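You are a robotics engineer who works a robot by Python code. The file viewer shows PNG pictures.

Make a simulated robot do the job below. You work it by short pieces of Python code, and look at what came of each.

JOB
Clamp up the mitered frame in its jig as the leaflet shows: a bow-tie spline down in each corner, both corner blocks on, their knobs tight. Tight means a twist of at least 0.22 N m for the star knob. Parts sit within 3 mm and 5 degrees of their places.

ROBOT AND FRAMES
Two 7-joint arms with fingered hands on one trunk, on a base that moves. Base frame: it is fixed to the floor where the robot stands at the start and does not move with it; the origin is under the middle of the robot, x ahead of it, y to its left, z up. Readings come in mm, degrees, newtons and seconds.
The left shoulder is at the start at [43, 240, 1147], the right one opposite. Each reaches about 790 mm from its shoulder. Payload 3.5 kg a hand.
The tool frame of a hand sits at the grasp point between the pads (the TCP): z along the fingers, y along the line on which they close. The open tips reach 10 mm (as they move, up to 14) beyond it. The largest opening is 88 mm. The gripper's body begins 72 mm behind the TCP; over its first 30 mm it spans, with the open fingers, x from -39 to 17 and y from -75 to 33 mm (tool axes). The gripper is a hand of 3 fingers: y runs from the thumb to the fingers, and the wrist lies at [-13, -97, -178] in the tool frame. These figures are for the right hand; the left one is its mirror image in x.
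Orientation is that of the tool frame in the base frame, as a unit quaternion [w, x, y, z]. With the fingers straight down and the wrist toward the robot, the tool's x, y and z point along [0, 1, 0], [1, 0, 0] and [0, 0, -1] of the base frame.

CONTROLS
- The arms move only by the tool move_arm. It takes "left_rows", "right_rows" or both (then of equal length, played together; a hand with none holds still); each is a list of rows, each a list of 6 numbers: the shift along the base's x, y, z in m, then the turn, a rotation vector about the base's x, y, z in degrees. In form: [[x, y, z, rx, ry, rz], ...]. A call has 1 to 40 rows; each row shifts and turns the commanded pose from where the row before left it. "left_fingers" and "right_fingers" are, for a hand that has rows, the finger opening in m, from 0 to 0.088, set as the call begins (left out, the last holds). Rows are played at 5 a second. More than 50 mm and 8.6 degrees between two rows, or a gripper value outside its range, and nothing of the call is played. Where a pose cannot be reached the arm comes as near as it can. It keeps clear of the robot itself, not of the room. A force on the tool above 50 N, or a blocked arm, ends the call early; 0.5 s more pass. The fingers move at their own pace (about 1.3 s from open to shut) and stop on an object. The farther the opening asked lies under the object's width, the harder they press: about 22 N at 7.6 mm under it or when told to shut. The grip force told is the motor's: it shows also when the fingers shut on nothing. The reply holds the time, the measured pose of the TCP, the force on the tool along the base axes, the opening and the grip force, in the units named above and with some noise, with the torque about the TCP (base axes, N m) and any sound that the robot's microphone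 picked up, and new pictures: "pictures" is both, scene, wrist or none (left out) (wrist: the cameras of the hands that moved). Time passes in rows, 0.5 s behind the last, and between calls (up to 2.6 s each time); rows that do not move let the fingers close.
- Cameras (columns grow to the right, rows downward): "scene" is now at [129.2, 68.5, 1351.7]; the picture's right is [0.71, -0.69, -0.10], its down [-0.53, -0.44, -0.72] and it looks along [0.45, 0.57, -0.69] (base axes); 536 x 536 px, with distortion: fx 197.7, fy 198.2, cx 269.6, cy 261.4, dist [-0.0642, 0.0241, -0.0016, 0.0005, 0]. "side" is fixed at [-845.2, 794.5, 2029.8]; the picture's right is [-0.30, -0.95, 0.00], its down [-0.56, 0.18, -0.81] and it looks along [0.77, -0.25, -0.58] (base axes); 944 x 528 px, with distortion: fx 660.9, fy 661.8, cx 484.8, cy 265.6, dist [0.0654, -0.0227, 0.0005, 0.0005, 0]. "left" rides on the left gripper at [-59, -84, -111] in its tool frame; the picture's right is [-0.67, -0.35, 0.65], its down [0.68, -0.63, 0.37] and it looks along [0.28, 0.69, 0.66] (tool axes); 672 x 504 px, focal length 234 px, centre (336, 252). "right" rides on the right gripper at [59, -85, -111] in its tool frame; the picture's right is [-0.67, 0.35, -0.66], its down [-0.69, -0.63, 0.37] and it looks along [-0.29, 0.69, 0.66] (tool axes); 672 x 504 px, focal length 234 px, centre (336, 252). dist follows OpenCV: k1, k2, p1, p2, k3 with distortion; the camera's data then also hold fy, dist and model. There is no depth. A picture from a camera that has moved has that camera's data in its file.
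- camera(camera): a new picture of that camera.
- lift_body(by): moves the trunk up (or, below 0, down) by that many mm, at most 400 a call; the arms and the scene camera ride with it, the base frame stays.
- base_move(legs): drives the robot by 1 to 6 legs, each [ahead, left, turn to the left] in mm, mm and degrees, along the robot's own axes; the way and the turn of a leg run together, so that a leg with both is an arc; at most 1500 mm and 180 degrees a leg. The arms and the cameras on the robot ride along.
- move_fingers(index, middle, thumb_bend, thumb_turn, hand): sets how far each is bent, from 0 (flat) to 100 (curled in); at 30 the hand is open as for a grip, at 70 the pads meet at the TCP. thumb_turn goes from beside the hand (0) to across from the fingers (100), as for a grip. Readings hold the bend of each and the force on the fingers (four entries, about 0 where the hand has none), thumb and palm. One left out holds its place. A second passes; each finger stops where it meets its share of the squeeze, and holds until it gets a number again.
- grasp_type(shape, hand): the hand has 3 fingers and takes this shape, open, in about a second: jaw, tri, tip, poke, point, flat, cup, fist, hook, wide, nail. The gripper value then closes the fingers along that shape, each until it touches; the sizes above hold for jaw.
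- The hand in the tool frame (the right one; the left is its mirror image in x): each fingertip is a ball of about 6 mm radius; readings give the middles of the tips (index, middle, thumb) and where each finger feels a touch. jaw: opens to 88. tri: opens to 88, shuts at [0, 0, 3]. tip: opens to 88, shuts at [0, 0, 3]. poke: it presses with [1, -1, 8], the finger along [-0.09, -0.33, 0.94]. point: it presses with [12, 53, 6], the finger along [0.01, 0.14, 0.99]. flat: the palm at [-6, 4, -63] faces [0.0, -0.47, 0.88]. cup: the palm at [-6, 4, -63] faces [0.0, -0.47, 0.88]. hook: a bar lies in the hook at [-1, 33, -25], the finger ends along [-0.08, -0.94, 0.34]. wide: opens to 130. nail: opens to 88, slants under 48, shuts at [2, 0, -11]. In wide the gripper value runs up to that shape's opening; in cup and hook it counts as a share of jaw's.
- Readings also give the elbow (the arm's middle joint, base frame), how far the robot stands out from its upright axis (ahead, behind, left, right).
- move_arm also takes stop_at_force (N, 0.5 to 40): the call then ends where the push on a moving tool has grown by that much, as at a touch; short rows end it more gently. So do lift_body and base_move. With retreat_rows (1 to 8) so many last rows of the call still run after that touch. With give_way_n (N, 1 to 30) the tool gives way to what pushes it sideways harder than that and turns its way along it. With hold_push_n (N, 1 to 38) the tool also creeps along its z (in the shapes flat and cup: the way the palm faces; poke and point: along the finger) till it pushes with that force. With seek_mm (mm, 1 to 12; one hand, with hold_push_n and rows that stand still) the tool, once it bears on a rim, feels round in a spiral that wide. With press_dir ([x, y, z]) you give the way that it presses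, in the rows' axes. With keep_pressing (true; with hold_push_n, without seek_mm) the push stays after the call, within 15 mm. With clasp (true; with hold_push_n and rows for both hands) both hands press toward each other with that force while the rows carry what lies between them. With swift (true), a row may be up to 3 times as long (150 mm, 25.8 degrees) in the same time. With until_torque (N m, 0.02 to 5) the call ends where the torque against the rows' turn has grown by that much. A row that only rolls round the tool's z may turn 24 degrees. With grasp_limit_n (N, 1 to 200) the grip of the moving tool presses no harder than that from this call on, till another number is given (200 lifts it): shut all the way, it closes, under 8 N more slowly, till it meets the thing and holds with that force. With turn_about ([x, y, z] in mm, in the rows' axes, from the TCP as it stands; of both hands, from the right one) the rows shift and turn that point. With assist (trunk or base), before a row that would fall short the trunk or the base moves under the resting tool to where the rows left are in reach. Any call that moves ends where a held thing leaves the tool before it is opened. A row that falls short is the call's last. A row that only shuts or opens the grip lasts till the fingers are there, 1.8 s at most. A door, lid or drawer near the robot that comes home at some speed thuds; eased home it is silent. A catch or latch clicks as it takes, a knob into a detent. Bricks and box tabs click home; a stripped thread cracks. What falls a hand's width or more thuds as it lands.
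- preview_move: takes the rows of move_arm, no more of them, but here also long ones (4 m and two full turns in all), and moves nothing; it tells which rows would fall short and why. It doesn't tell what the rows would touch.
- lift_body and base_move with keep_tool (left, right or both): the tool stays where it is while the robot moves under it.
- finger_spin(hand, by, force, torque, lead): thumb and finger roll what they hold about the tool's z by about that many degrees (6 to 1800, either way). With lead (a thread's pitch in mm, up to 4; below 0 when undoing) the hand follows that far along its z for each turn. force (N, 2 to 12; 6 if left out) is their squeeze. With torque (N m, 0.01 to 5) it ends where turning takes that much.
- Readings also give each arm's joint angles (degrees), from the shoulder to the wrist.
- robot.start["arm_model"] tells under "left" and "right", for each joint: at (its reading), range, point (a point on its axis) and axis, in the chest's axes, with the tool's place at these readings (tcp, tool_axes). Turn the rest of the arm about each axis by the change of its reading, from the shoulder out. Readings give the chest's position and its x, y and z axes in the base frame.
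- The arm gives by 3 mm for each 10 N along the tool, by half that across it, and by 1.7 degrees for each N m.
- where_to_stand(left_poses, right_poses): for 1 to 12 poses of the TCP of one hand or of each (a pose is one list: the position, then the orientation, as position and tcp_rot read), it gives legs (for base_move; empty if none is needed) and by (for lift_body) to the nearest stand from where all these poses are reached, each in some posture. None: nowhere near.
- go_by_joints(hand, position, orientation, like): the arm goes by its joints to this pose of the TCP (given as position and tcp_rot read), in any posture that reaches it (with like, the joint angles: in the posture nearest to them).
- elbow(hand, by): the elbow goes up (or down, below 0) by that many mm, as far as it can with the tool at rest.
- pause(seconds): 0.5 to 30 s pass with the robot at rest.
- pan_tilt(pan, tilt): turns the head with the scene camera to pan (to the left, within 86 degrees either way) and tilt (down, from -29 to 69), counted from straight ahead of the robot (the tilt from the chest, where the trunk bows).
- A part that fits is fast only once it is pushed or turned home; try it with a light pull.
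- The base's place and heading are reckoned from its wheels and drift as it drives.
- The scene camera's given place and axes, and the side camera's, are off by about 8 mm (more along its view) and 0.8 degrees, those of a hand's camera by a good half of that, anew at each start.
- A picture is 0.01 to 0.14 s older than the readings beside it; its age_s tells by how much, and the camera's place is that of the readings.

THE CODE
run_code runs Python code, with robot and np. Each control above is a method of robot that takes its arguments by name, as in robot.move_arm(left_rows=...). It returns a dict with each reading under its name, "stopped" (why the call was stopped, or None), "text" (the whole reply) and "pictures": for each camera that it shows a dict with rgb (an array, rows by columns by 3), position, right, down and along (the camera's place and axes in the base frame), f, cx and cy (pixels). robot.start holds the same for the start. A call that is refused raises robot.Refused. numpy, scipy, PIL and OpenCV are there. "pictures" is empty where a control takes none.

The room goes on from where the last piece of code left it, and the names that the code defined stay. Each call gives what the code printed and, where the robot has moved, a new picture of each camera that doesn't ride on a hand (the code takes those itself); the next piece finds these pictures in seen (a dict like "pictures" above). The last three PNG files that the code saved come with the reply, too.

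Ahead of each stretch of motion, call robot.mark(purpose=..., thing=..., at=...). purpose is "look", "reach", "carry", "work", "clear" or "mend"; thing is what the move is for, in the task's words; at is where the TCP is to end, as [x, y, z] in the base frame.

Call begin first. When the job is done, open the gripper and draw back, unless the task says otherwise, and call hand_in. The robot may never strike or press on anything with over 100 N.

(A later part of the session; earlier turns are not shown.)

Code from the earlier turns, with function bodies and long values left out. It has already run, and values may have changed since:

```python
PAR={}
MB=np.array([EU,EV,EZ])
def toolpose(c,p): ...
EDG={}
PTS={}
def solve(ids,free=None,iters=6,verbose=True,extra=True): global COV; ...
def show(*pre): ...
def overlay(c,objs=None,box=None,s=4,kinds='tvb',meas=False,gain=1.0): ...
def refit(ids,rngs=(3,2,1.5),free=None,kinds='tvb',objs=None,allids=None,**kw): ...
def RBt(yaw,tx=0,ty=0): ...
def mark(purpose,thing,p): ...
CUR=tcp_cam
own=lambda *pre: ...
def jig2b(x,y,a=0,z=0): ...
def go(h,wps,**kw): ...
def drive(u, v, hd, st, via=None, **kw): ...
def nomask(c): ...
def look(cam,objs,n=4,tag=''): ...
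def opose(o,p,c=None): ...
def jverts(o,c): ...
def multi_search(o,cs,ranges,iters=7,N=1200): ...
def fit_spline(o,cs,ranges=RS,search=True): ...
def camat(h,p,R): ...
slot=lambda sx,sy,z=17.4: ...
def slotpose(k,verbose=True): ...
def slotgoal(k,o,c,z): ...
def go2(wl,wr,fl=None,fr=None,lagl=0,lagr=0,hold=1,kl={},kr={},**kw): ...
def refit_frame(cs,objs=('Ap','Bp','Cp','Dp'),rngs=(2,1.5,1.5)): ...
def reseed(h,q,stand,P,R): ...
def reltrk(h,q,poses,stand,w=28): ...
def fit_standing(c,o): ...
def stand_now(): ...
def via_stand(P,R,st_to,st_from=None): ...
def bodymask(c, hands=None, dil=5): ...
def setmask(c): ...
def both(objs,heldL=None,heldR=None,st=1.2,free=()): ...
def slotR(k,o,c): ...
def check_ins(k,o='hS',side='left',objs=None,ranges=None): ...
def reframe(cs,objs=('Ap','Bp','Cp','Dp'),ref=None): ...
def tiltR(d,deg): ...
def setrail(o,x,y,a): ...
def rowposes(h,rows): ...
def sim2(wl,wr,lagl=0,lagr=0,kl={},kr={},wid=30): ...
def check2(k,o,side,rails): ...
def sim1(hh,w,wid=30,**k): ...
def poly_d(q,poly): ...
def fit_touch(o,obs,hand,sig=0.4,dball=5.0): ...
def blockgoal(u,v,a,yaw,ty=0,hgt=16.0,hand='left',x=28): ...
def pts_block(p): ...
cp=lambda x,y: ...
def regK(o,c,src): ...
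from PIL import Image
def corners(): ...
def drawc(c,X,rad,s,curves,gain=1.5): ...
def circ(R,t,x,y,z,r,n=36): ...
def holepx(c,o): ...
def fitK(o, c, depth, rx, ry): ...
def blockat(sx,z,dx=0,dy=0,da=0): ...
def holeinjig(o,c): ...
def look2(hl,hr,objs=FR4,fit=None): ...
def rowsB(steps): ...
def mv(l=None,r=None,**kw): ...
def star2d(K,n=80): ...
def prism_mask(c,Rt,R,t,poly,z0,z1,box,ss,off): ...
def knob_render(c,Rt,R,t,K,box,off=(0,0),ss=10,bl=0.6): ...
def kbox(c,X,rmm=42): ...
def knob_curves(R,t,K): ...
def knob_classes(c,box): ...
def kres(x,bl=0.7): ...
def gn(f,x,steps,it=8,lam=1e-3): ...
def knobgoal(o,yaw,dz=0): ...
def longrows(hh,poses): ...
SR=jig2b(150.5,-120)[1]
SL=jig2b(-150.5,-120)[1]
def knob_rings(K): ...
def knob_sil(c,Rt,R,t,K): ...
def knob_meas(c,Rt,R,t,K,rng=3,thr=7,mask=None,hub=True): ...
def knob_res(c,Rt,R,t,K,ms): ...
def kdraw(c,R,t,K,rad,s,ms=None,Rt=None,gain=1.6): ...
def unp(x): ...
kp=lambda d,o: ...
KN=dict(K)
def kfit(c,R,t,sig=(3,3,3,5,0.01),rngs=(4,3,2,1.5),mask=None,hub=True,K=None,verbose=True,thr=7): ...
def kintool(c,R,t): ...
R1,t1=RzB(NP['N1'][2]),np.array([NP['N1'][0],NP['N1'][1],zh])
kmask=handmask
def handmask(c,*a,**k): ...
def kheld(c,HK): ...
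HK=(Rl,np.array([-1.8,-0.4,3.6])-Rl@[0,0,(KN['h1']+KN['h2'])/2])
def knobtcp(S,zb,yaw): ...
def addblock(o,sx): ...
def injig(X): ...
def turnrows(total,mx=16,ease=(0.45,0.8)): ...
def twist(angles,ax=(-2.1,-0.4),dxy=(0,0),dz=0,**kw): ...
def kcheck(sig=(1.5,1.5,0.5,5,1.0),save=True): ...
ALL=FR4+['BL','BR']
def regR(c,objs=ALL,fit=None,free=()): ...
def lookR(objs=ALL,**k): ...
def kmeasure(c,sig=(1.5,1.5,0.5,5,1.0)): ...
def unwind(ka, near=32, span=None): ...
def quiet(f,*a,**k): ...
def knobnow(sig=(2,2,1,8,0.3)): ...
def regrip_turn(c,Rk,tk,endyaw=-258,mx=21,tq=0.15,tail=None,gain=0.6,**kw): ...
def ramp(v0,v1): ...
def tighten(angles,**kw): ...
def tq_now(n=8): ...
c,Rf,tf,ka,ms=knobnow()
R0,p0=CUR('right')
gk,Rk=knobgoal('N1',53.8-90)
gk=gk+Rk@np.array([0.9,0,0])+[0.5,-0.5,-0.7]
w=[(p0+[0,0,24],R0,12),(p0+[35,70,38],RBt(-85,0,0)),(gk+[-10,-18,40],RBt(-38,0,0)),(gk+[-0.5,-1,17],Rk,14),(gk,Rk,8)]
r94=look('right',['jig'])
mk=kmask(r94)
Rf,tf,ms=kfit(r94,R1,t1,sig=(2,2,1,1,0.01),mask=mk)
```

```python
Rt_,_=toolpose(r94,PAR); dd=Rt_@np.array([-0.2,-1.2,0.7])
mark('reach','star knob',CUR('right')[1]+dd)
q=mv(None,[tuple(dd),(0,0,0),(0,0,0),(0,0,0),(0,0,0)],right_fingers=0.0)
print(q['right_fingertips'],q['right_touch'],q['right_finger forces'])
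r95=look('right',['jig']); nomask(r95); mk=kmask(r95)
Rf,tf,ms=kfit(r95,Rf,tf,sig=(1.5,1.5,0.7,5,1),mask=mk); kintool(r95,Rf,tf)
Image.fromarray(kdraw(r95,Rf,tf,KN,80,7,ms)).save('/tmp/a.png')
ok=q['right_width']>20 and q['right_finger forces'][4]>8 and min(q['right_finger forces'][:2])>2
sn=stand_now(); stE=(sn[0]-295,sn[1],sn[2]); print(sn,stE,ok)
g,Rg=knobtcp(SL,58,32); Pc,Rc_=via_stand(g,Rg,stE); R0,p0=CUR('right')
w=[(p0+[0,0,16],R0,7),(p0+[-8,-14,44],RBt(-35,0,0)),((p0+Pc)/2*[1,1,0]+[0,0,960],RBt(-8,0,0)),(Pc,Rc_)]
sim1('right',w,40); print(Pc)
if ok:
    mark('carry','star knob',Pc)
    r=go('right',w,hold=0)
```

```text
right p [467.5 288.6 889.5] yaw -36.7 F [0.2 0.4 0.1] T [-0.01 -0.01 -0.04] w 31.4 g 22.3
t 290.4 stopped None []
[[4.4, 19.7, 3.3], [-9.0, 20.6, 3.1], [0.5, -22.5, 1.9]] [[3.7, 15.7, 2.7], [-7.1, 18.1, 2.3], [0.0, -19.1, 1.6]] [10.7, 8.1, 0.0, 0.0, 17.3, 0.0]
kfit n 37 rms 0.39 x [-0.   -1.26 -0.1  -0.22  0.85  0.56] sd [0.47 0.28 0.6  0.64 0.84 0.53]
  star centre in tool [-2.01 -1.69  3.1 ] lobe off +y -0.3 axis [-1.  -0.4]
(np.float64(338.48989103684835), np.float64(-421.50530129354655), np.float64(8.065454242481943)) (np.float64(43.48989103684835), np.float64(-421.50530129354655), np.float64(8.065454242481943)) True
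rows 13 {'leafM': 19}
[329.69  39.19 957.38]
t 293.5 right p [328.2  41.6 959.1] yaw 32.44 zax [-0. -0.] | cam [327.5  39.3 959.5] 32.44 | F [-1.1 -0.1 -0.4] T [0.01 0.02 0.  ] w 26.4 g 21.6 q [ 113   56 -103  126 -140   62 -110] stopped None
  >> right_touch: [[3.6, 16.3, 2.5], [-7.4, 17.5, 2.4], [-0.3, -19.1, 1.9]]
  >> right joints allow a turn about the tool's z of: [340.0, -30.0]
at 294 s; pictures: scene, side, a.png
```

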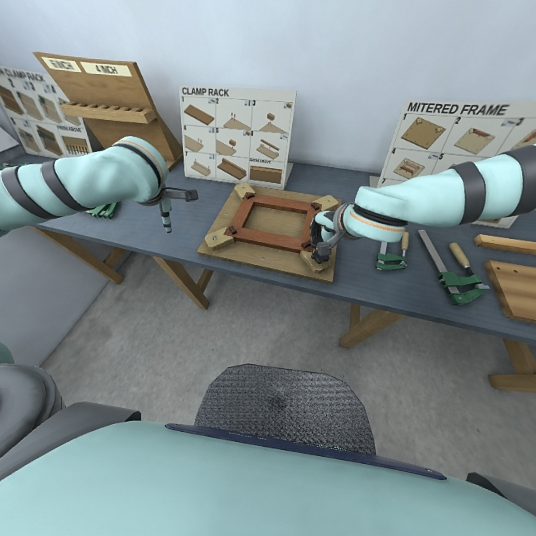

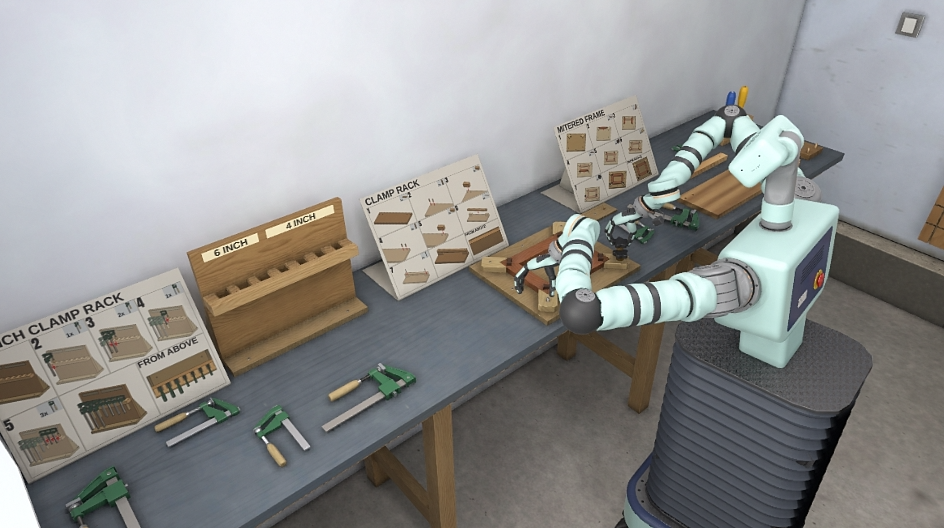

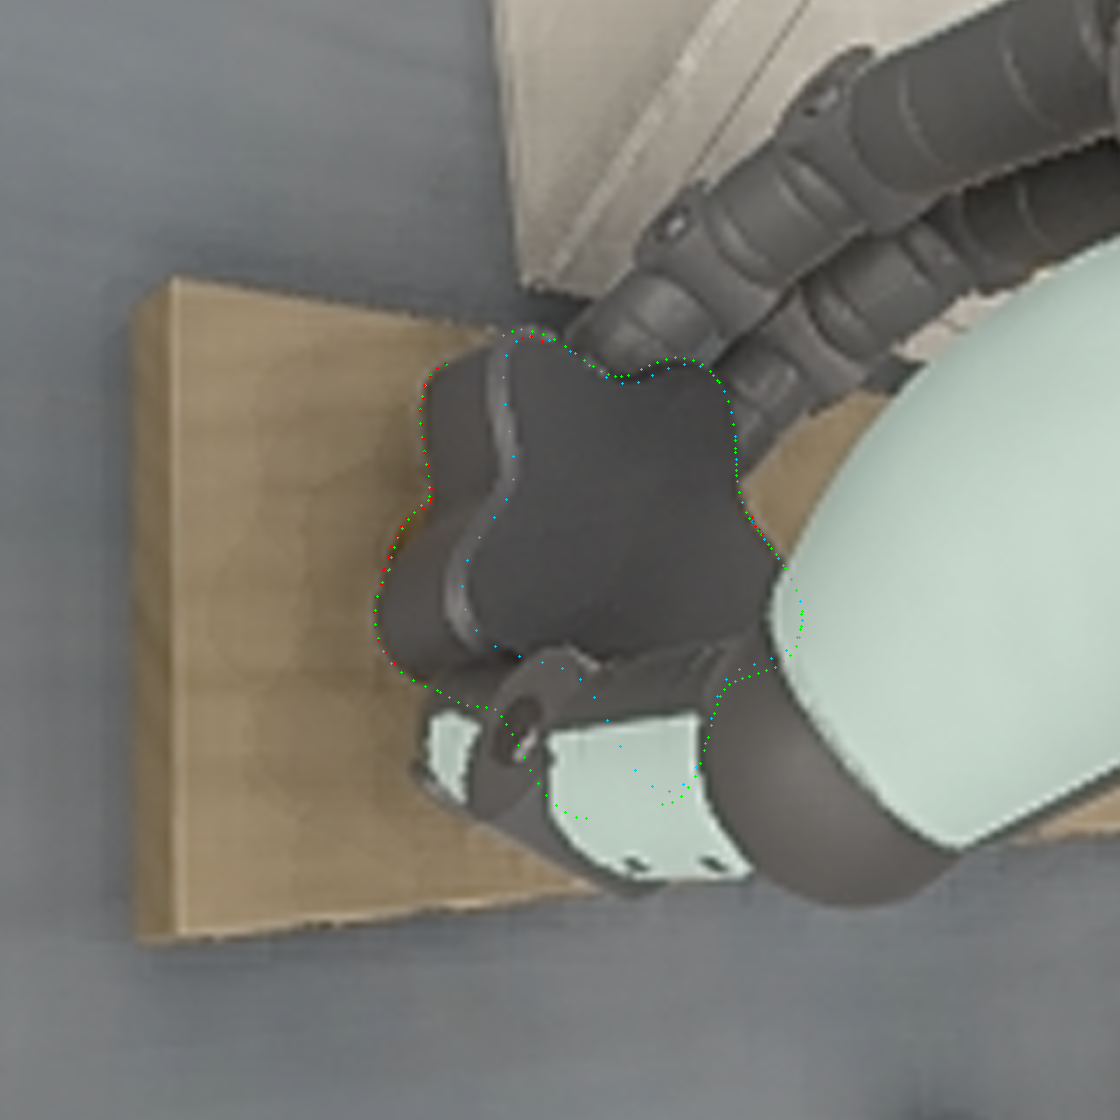

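```python
r96=lookR()
Image.fromarray(overlay(r96,[],box=(0,0,672,504),s=2,gain=1.3)).save('/tmp/a.png')
mark('carry','star knob',g)
r=drive(stE[0],stE[1],stE[2],10)
r97=look('right',ALL); s10=look('scene',ALL)
Image.fromarray(overlay(r97,ALL,box=(0,0,672,504),s=2,gain=1.3)).save('/tmp/b.png')
```

```text
rms {184: (957, 0.22)}
rms {184: (957, 0.22)}
p184_tx 1.25(0.24)  p184_ty 1.05(0.14)  p184_tz -1.41(0.26)  p184_rx 0.13(0.04)  p184_ry 0.19(0.05)  p184_rz 0.03(0.03)
legs [[41.4, 292.1, 0.0]]
t 296.0 stopped None base [0.3, 5.4, 33.0] [  46.09 -450.69]
  >> right_touch: [[3.0, 16.9, 2.1], [-7.9, 18.5, 4.7], [1.2, -19.8, 2.3]]
at 296 s; pictures: scene, side, a.png, b.png
```

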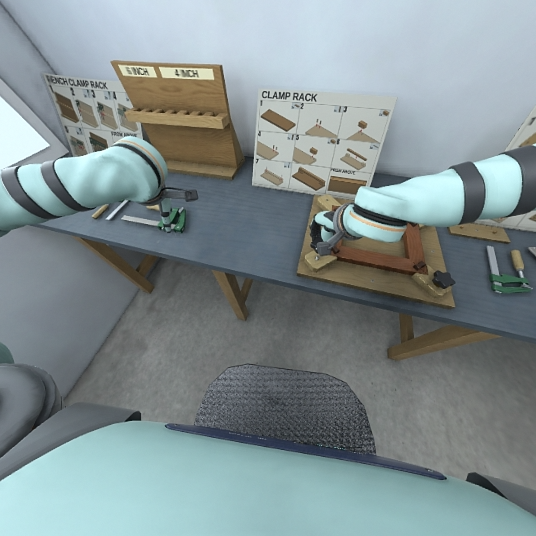

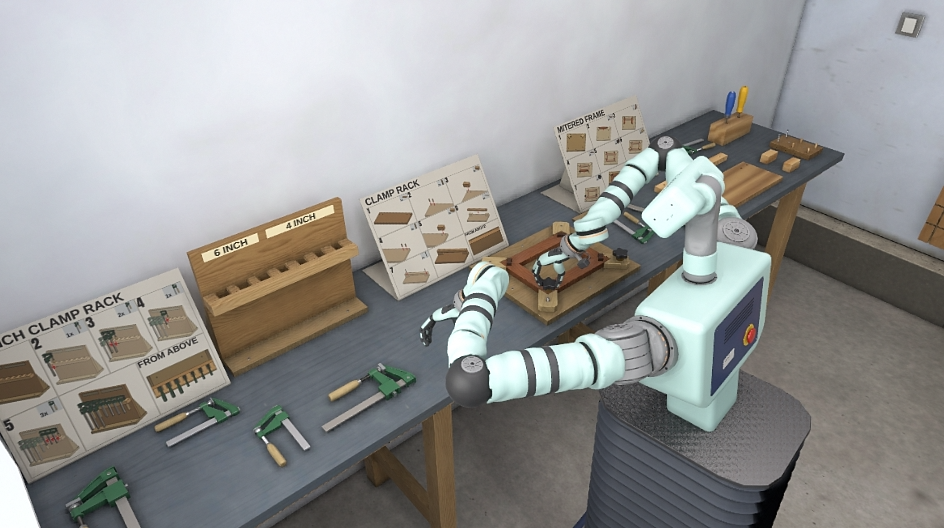

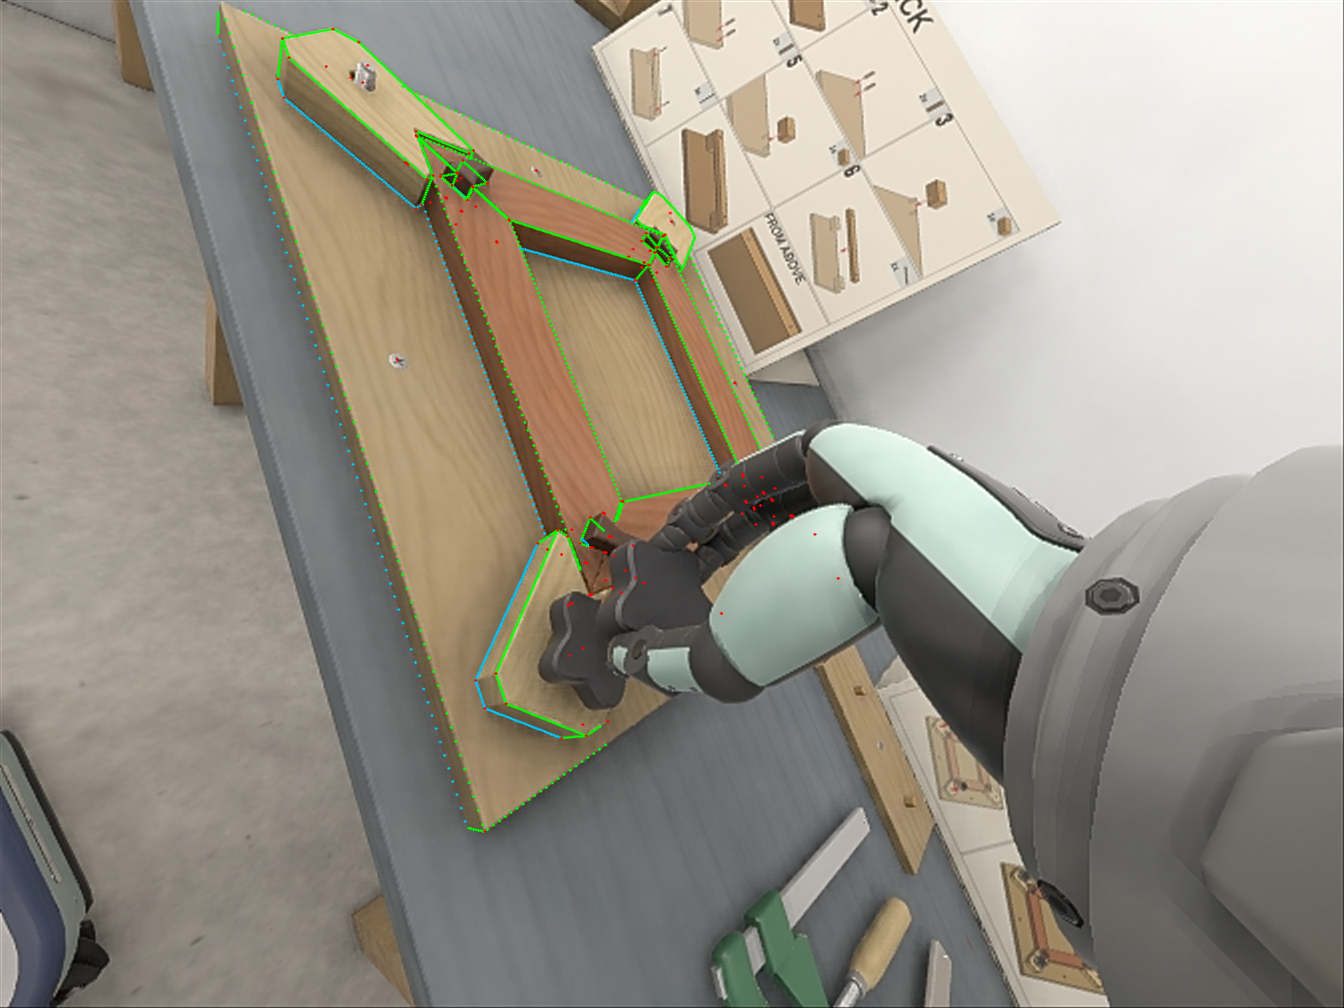

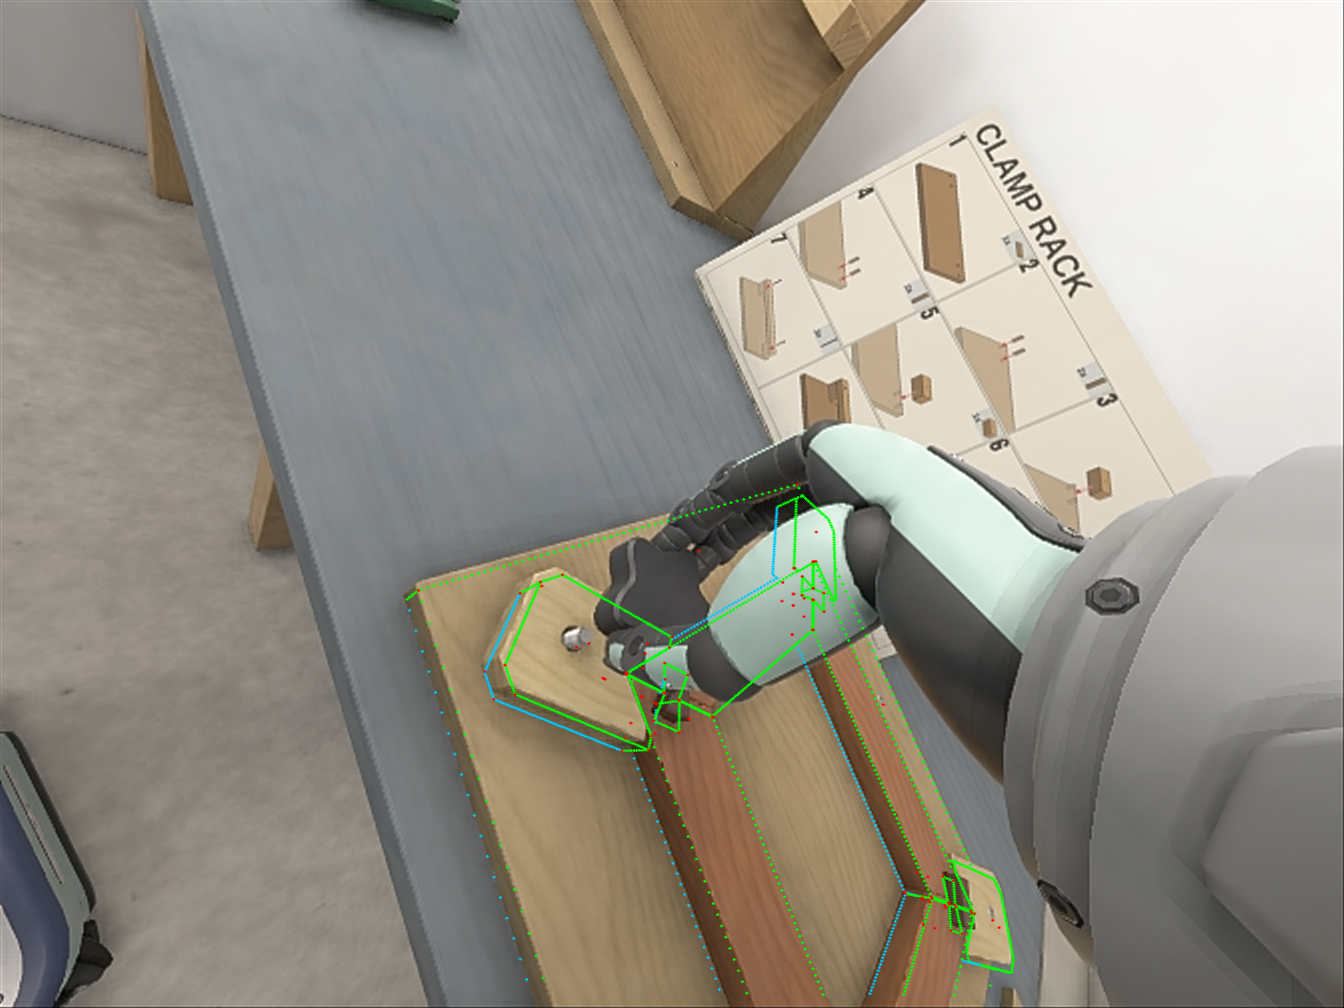

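```python
i=r97['id']; quiet(regR,r97)
for k in ('tx','ty','tz','rx','ry','rz'): PAR['p%d_%s'%(i,k)]=0
EDG[i]={}; PTS[i]={'jig':{'cFL':np.array([416,582])/2-.25,'bR':np.array([993,912])/2-.25}}
solve([i],free=own('st10_'),extra=False); refit([i],(3,2,1.5),free=own('st10_'),extra=False); show('st10_')
regR(r97,free=('BL_',))
Rj,tj=opose('jig',PAR)
HK=(HK[0],np.array([-1.9,-1.0,3.1])-HK[0]@[0,0,(KN['h1']+KN['h2'])/2])
Rf,tf,ms=kfit(r97,*kheld(r97,HK),sig=(1,1,0.4,5,1.0),mask=kmask(r97),hub=False); _=kintool(r97,Rf,tf); print('hub bottom',injig(tf),injig(kheld(r97,HK)[1]))
cv=[(circ(Rj,tj,-150.5,-120.0,z,rr),col) for z,rr,col in ((19.3,4,(0,255,0)),(29.5,3,(255,0,0)))]
Image.fromarray(np.hstack([drawc(r97,jig2b(-150.4,-120,0,22)[1],20,21,cv),kdraw(r97,Rf,tf,KN,60,7,ms)])).save('/tmp/a.png')
Image.fromarray(overlay(r97,ALL,box=(180,230,540,504),s=4,gain=1.3)).save('/tmp/b.png')
```

```text
rms {186: (4, 0.07)}
rms {186: (378, 0.24)}
st10_u -6.83(0.38)  st10_v 28.97(0.09)  st10_a -2.09(0.04)
rms {186: (371, 0.13)}
rms {186: (370, 0.13)}
p186_tx 0.24(0.53)  p186_ty -0.11(0.28)  p186_tz -1.16(0.48)  p186_rx 0.14(0.08)  p186_ry 0.06(0.11)  p186_rz 0.07(0.06)
BL_u 55.81(0.25)  BL_v 59.19(0.21)  BL_a -134.99(0.44)
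kfit n 31 rms 0.15 x [ 0.12 -0.58 -0.16 -0.56 -0.31  0.  ] sd [0.12 0.36 0.39 0.59 0.61 0.8 ]
  star centre in tool [-1.69 -1.55  3.26] lobe off +y 3.1 axis [-0.2  0.3]
hub bottom [-152.96 -121.67   59.16] [-153.09 -120.99   59.32]
at 296 s; pictures: a.png, b.png
```

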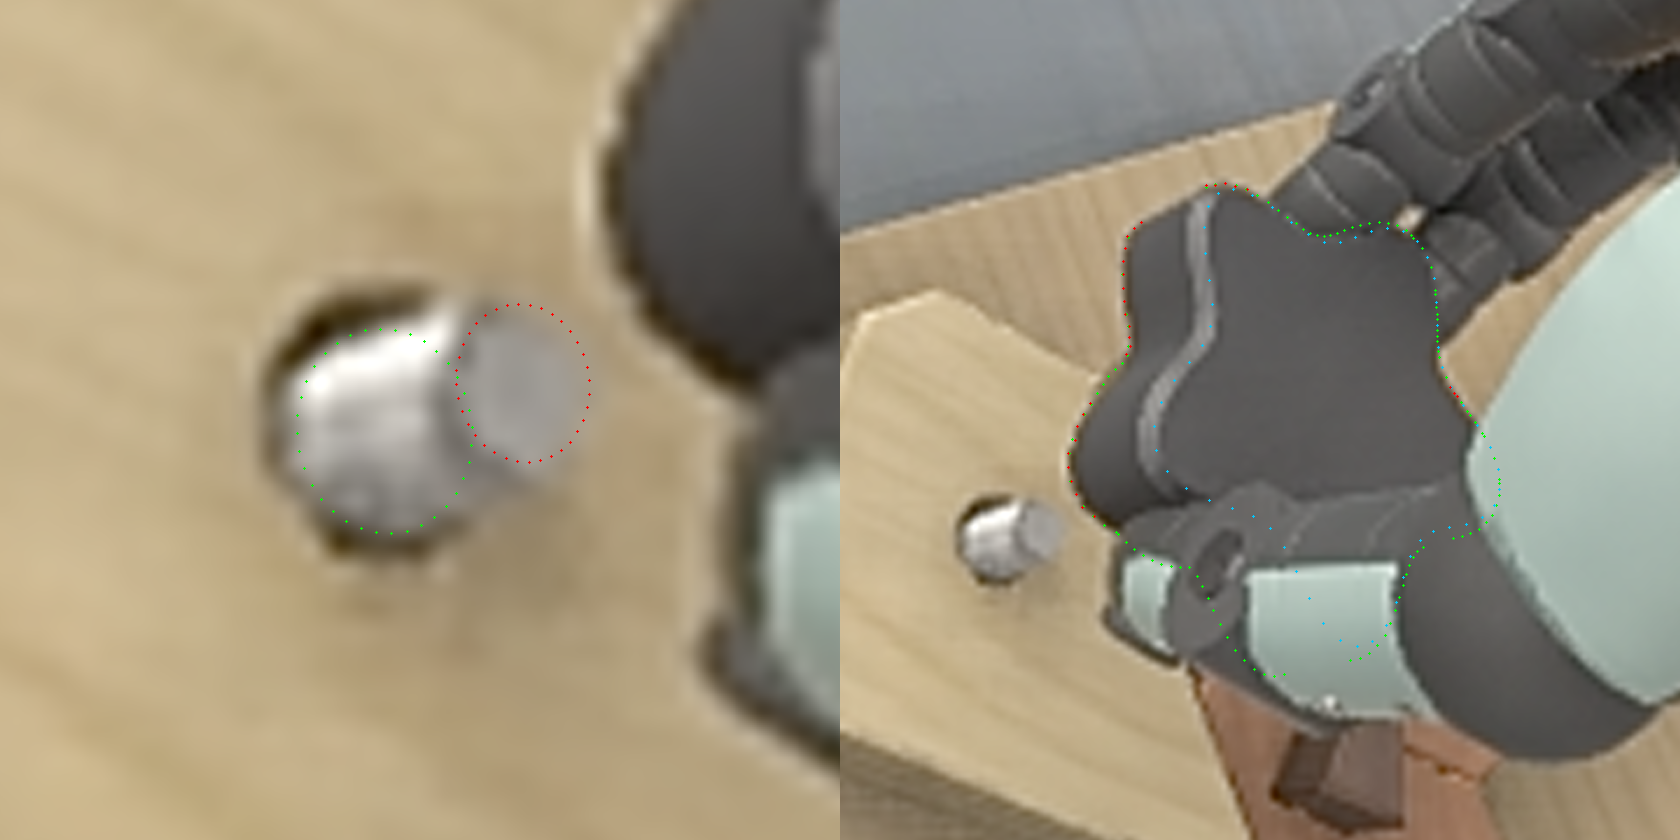

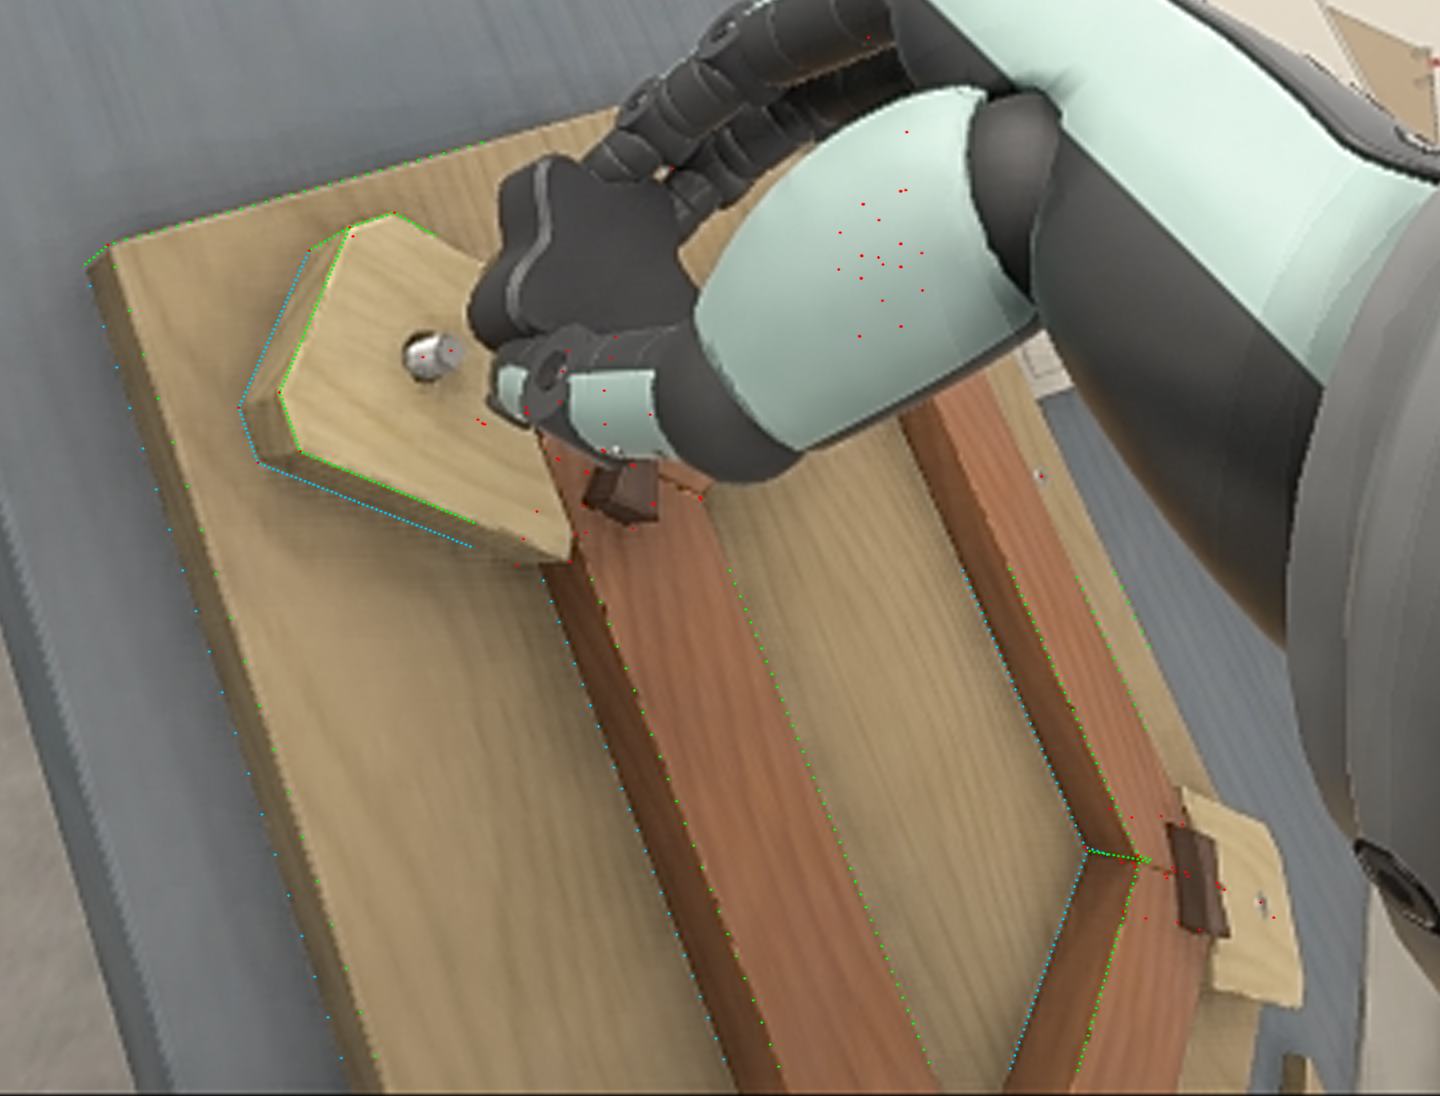

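```python
HK=(HK[0],np.array([-1.75,-1.4,3.2])-HK[0]@[0,0,(KN['h1']+KN['h2'])/2])
mark('carry','star knob',CUR('right')[1]+[2.6,1.5,-25.2])
q=mv(None,[(0.8,0.5,-6),(1.2,0.7,-10),(0.6,0.3,-6.7),(0,0,-2.5)])
r98=lookR()
Rf,tf,ms=kfit(r98,*kheld(r98,HK),sig=(1,1,0.3,5,1.0),mask=kmask(r98),hub=False); _=kintool(r98,Rf,tf); print('hub bottom',injig(tf),injig(kheld(r98,HK)[1]))
Image.fromarray(np.hstack([drawc(r98,jig2b(-150.4,-120,0,22)[1],20,21,cv),kdraw(r98,Rf,tf,KN,60,7,ms)])).save('/tmp/a.png')
```

```text
right p [ 35.6  39.8 932. ] yaw 32.0 F [ 0.9 -0.2  0.4] T [-0.03  0.01  0.  ] w 25.8 g 21.8
t 297.1 stopped None []
rms {188: (298, 0.16)}
rms {188: (296, 0.16)}
p188_tx 0.23(0.36)  p188_ty 0.70(0.26)  p188_tz 0.11(0.44)  p188_rx 0.19(0.10)  p188_ry 0.05(0.09)  p188_rz 0.02(0.06)
kfit n 31 rms 0.38 x [ 0.09 -0.33  0.02 -0.64  0.34  0.31] sd [0.11 0.27 0.28 0.67 0.65 0.87]
  star centre in tool [-1.65 -1.73  3.18] lobe off +y 3.1 axis [-0.1 -0.5]
hub bottom [-149.05 -119.46   33.45] [-149.03 -119.25   33.43]
at 297 s; pictures: scene, side, a.png
```

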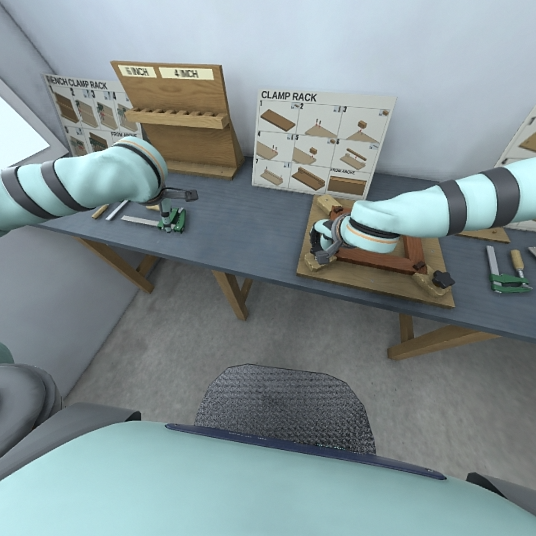

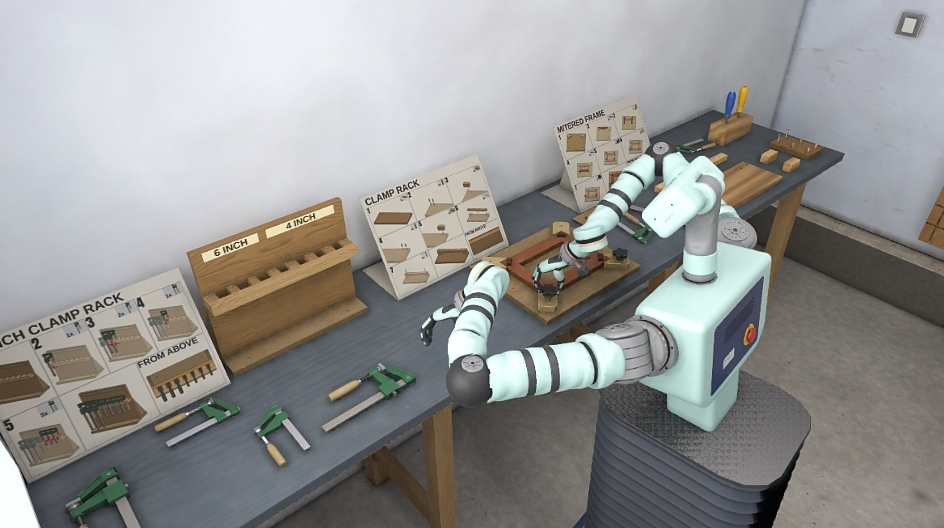

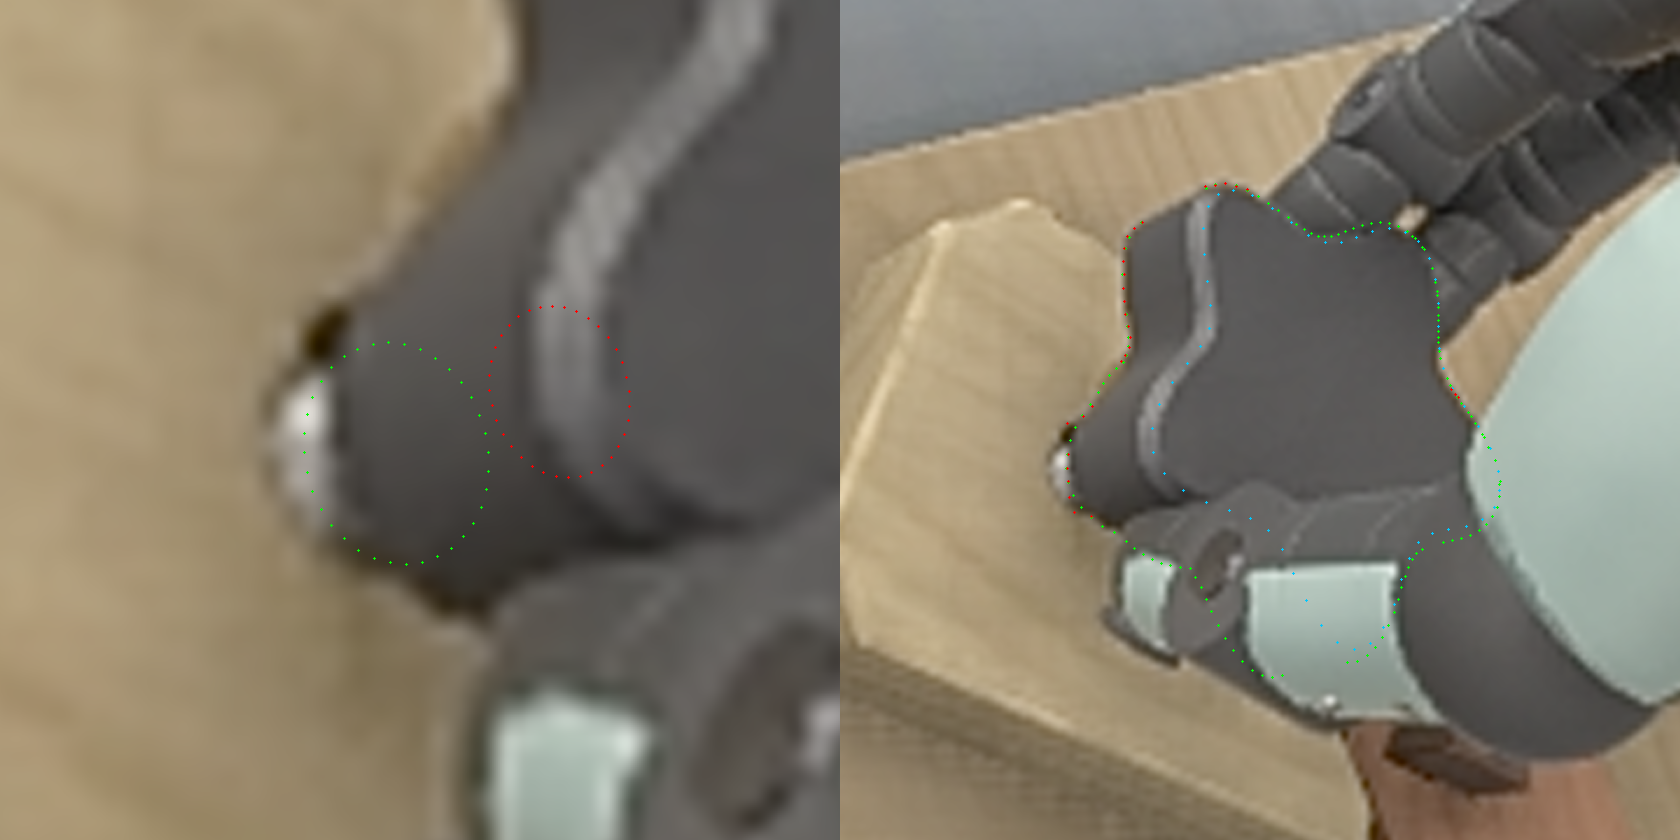

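```python
mark('carry','star knob',CUR('right')[1]+[-1.3,-0.6,-8])
q=mv(None,[(-1.2,-0.6,-1.2),(0,0,-1.2)]+[(0,0,-1.0)]*8,stop_at_force=3)
r99=lookR()
Rf,tf,ms=kfit(r99,*kheld(r99,HK),sig=(1,1,0.3,5,1.0),mask=kmask(r99),hub=False); _=kintool(r99,Rf,tf); print('hub bottom',injig(tf),injig(kheld(r99,HK)[1]),'angle',np.degrees(np.arctan2(Rf[1,0],Rf[0,0]))%72)
Image.fromarray(kdraw(r99,Rf,tf,KN,80,7,ms)).save('/tmp/a.png')
R0,p0=CUR('right')
pv=robot.preview_move(right_rows=longrows('right',[(p0,RBt(32-24*k,0,0)) for k in range(1,14)])); print(pv['text'][:400])
```

```text
right p [ 34.7  39.2 926.2] yaw 31.9 F [ 0.2 -0.1  0.8] T [ 0.    0.03 -0.02] w 26.0 g 21.5
t 299.5 stopped stopped in row 9 (right hand): the force on the tool changed by as much as was asked; the commanded pose now lies on the row's line, as far along as the tool got []
rms {189: (266, 0.17)}
rms {189: (266, 0.17)}
p189_tx -0.36(0.39)  p189_ty 0.58(0.26)  p189_tz -1.35(0.44)  p189_rx 0.12(0.11)  p189_ry 0.09(0.10)  p189_rz 0.10(0.08)
kfit n 31 rms 0.09 x [ 0.38  0.13  0.03  0.84  0.21 -0.1 ] sd [0.11 0.26 0.28 0.58 0.59 0.8 ]
  star centre in tool [-2.14 -1.49  3.17] lobe off +y 1.7 axis [ 0.2 -0.1]
hub bottom [-150.26 -119.91   26.09] [-150.68 -120.11   26.07] angle 48.349081120374294
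every row is in reach
right fingertips at the last pose, as now bent (base frame): [[405.0, 225.0, 923.0], [420.0, 230.0, 922.0], [421.0, 186.0, 924.0]]
at 300 s; pictures: scene, side, a.png
```

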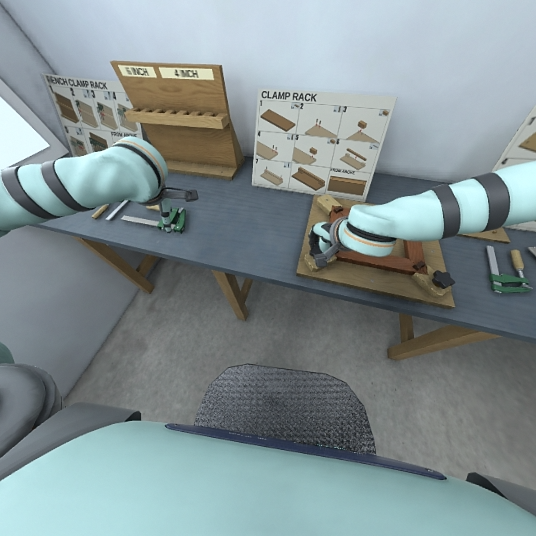

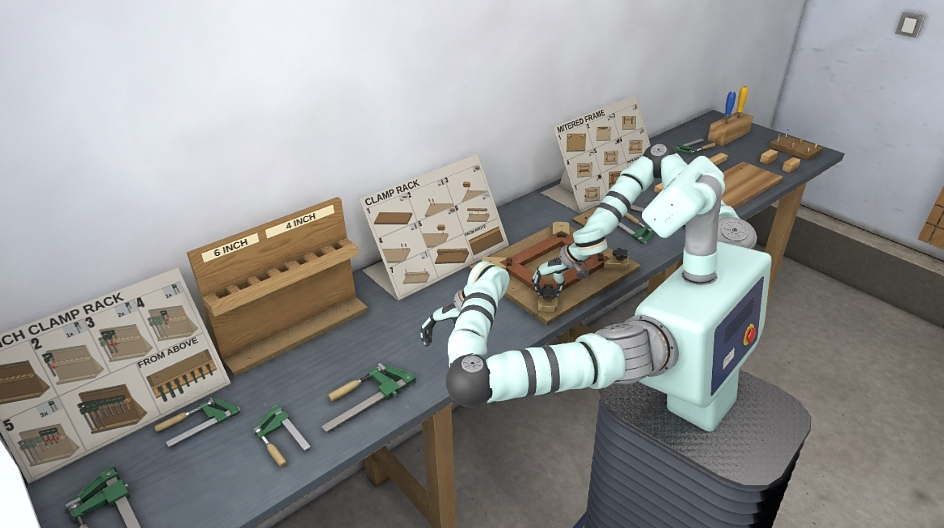

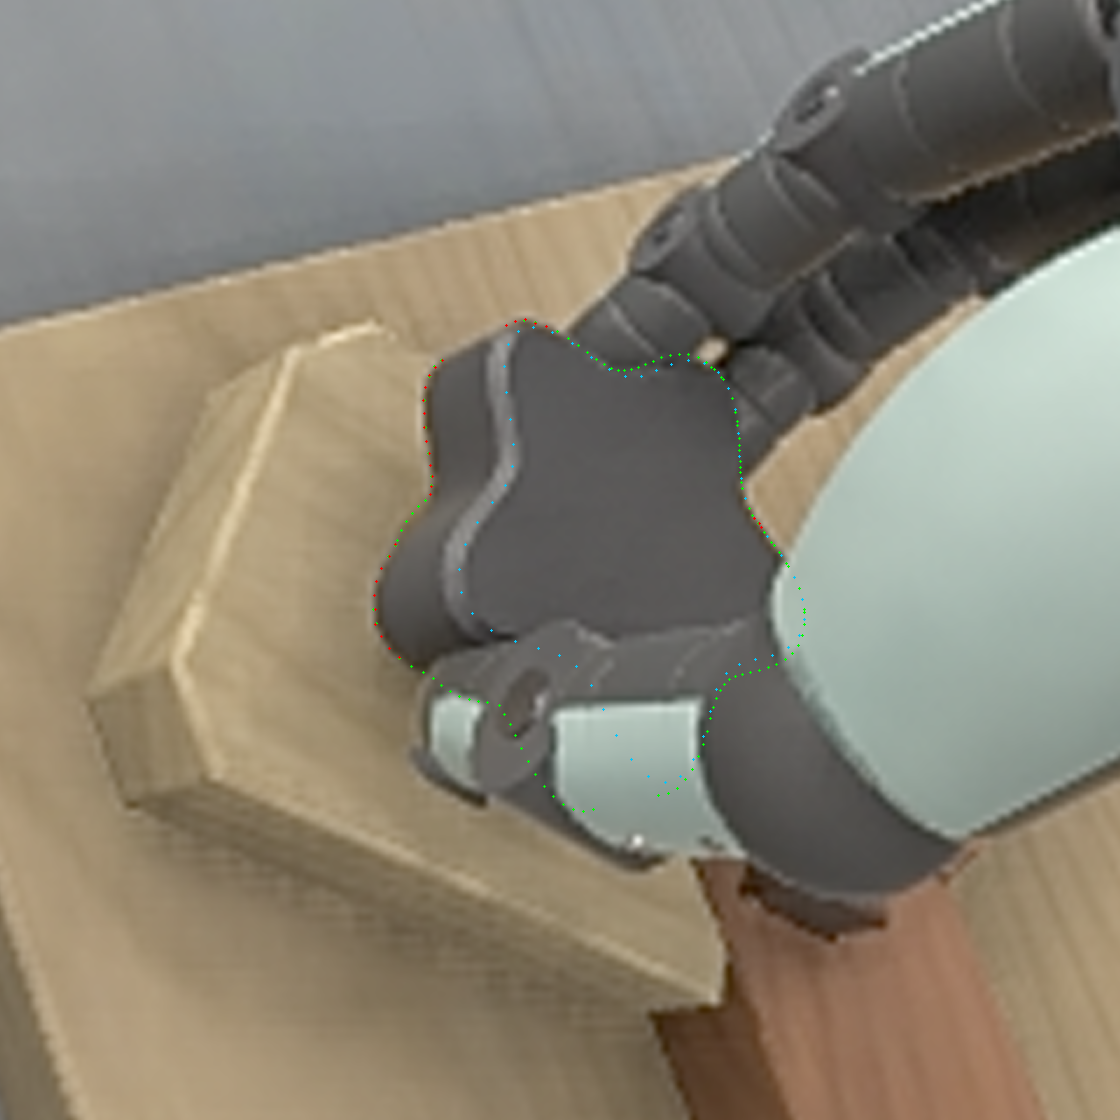

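```python
mark('work','star knob',CUR('right')[1]+[2,-3,-1])
q=twist(turnrows(-290,18),ax=(-2.1,-1.3),hold_push_n=3,until_torque=0.15)
c,Rf,tf,ka,ms=knobnow()
show('p%d_'%c['id'])
Image.fromarray(kdraw(c,Rf,tf,KN,80,7,ms)).save('/tmp/a.png')
Image.fromarray(overlay(c,ALL,box=(0,0,672,504),s=2,gain=1.3)).save('/tmp/b.png')
```

```text
right p [ 36.8  36.9 924.3] yaw 101.8 F [ 0.9 -1.8  1.4] T [-0.    0.04  0.03] w 26.0 g 21.4
t 303.5 stopped None []
   right_torque [0.04, 0.02, 0.03]
   right_touch [[3.0, 15.6, 2.4], [-7.5, 18.0, 4.1], [-1.2, -17.6, 2.6]]
   right joints allow a turn about the tool's z of [50.0, -320.0]
   ["right joints allow a turn about the tool's z of: [50.0, -320.0]"]
  knob [-149.88 -119.73   25.01] angle 47.7 n 31  star centre in tool [-2.68 -0.89  3.9 ] lobe off +y 0.6 axis [ 1.  -0.1]
p190_tx 0.84(0.30)  p190_ty 1.68(0.20)  p190_tz 0.09(0.32)  p190_rx -0.24(0.07)  p190_ry 0.30(0.11)  p190_rz 0.49(0.04)
at 304 s; pictures: scene, side, a.png, b.png
```

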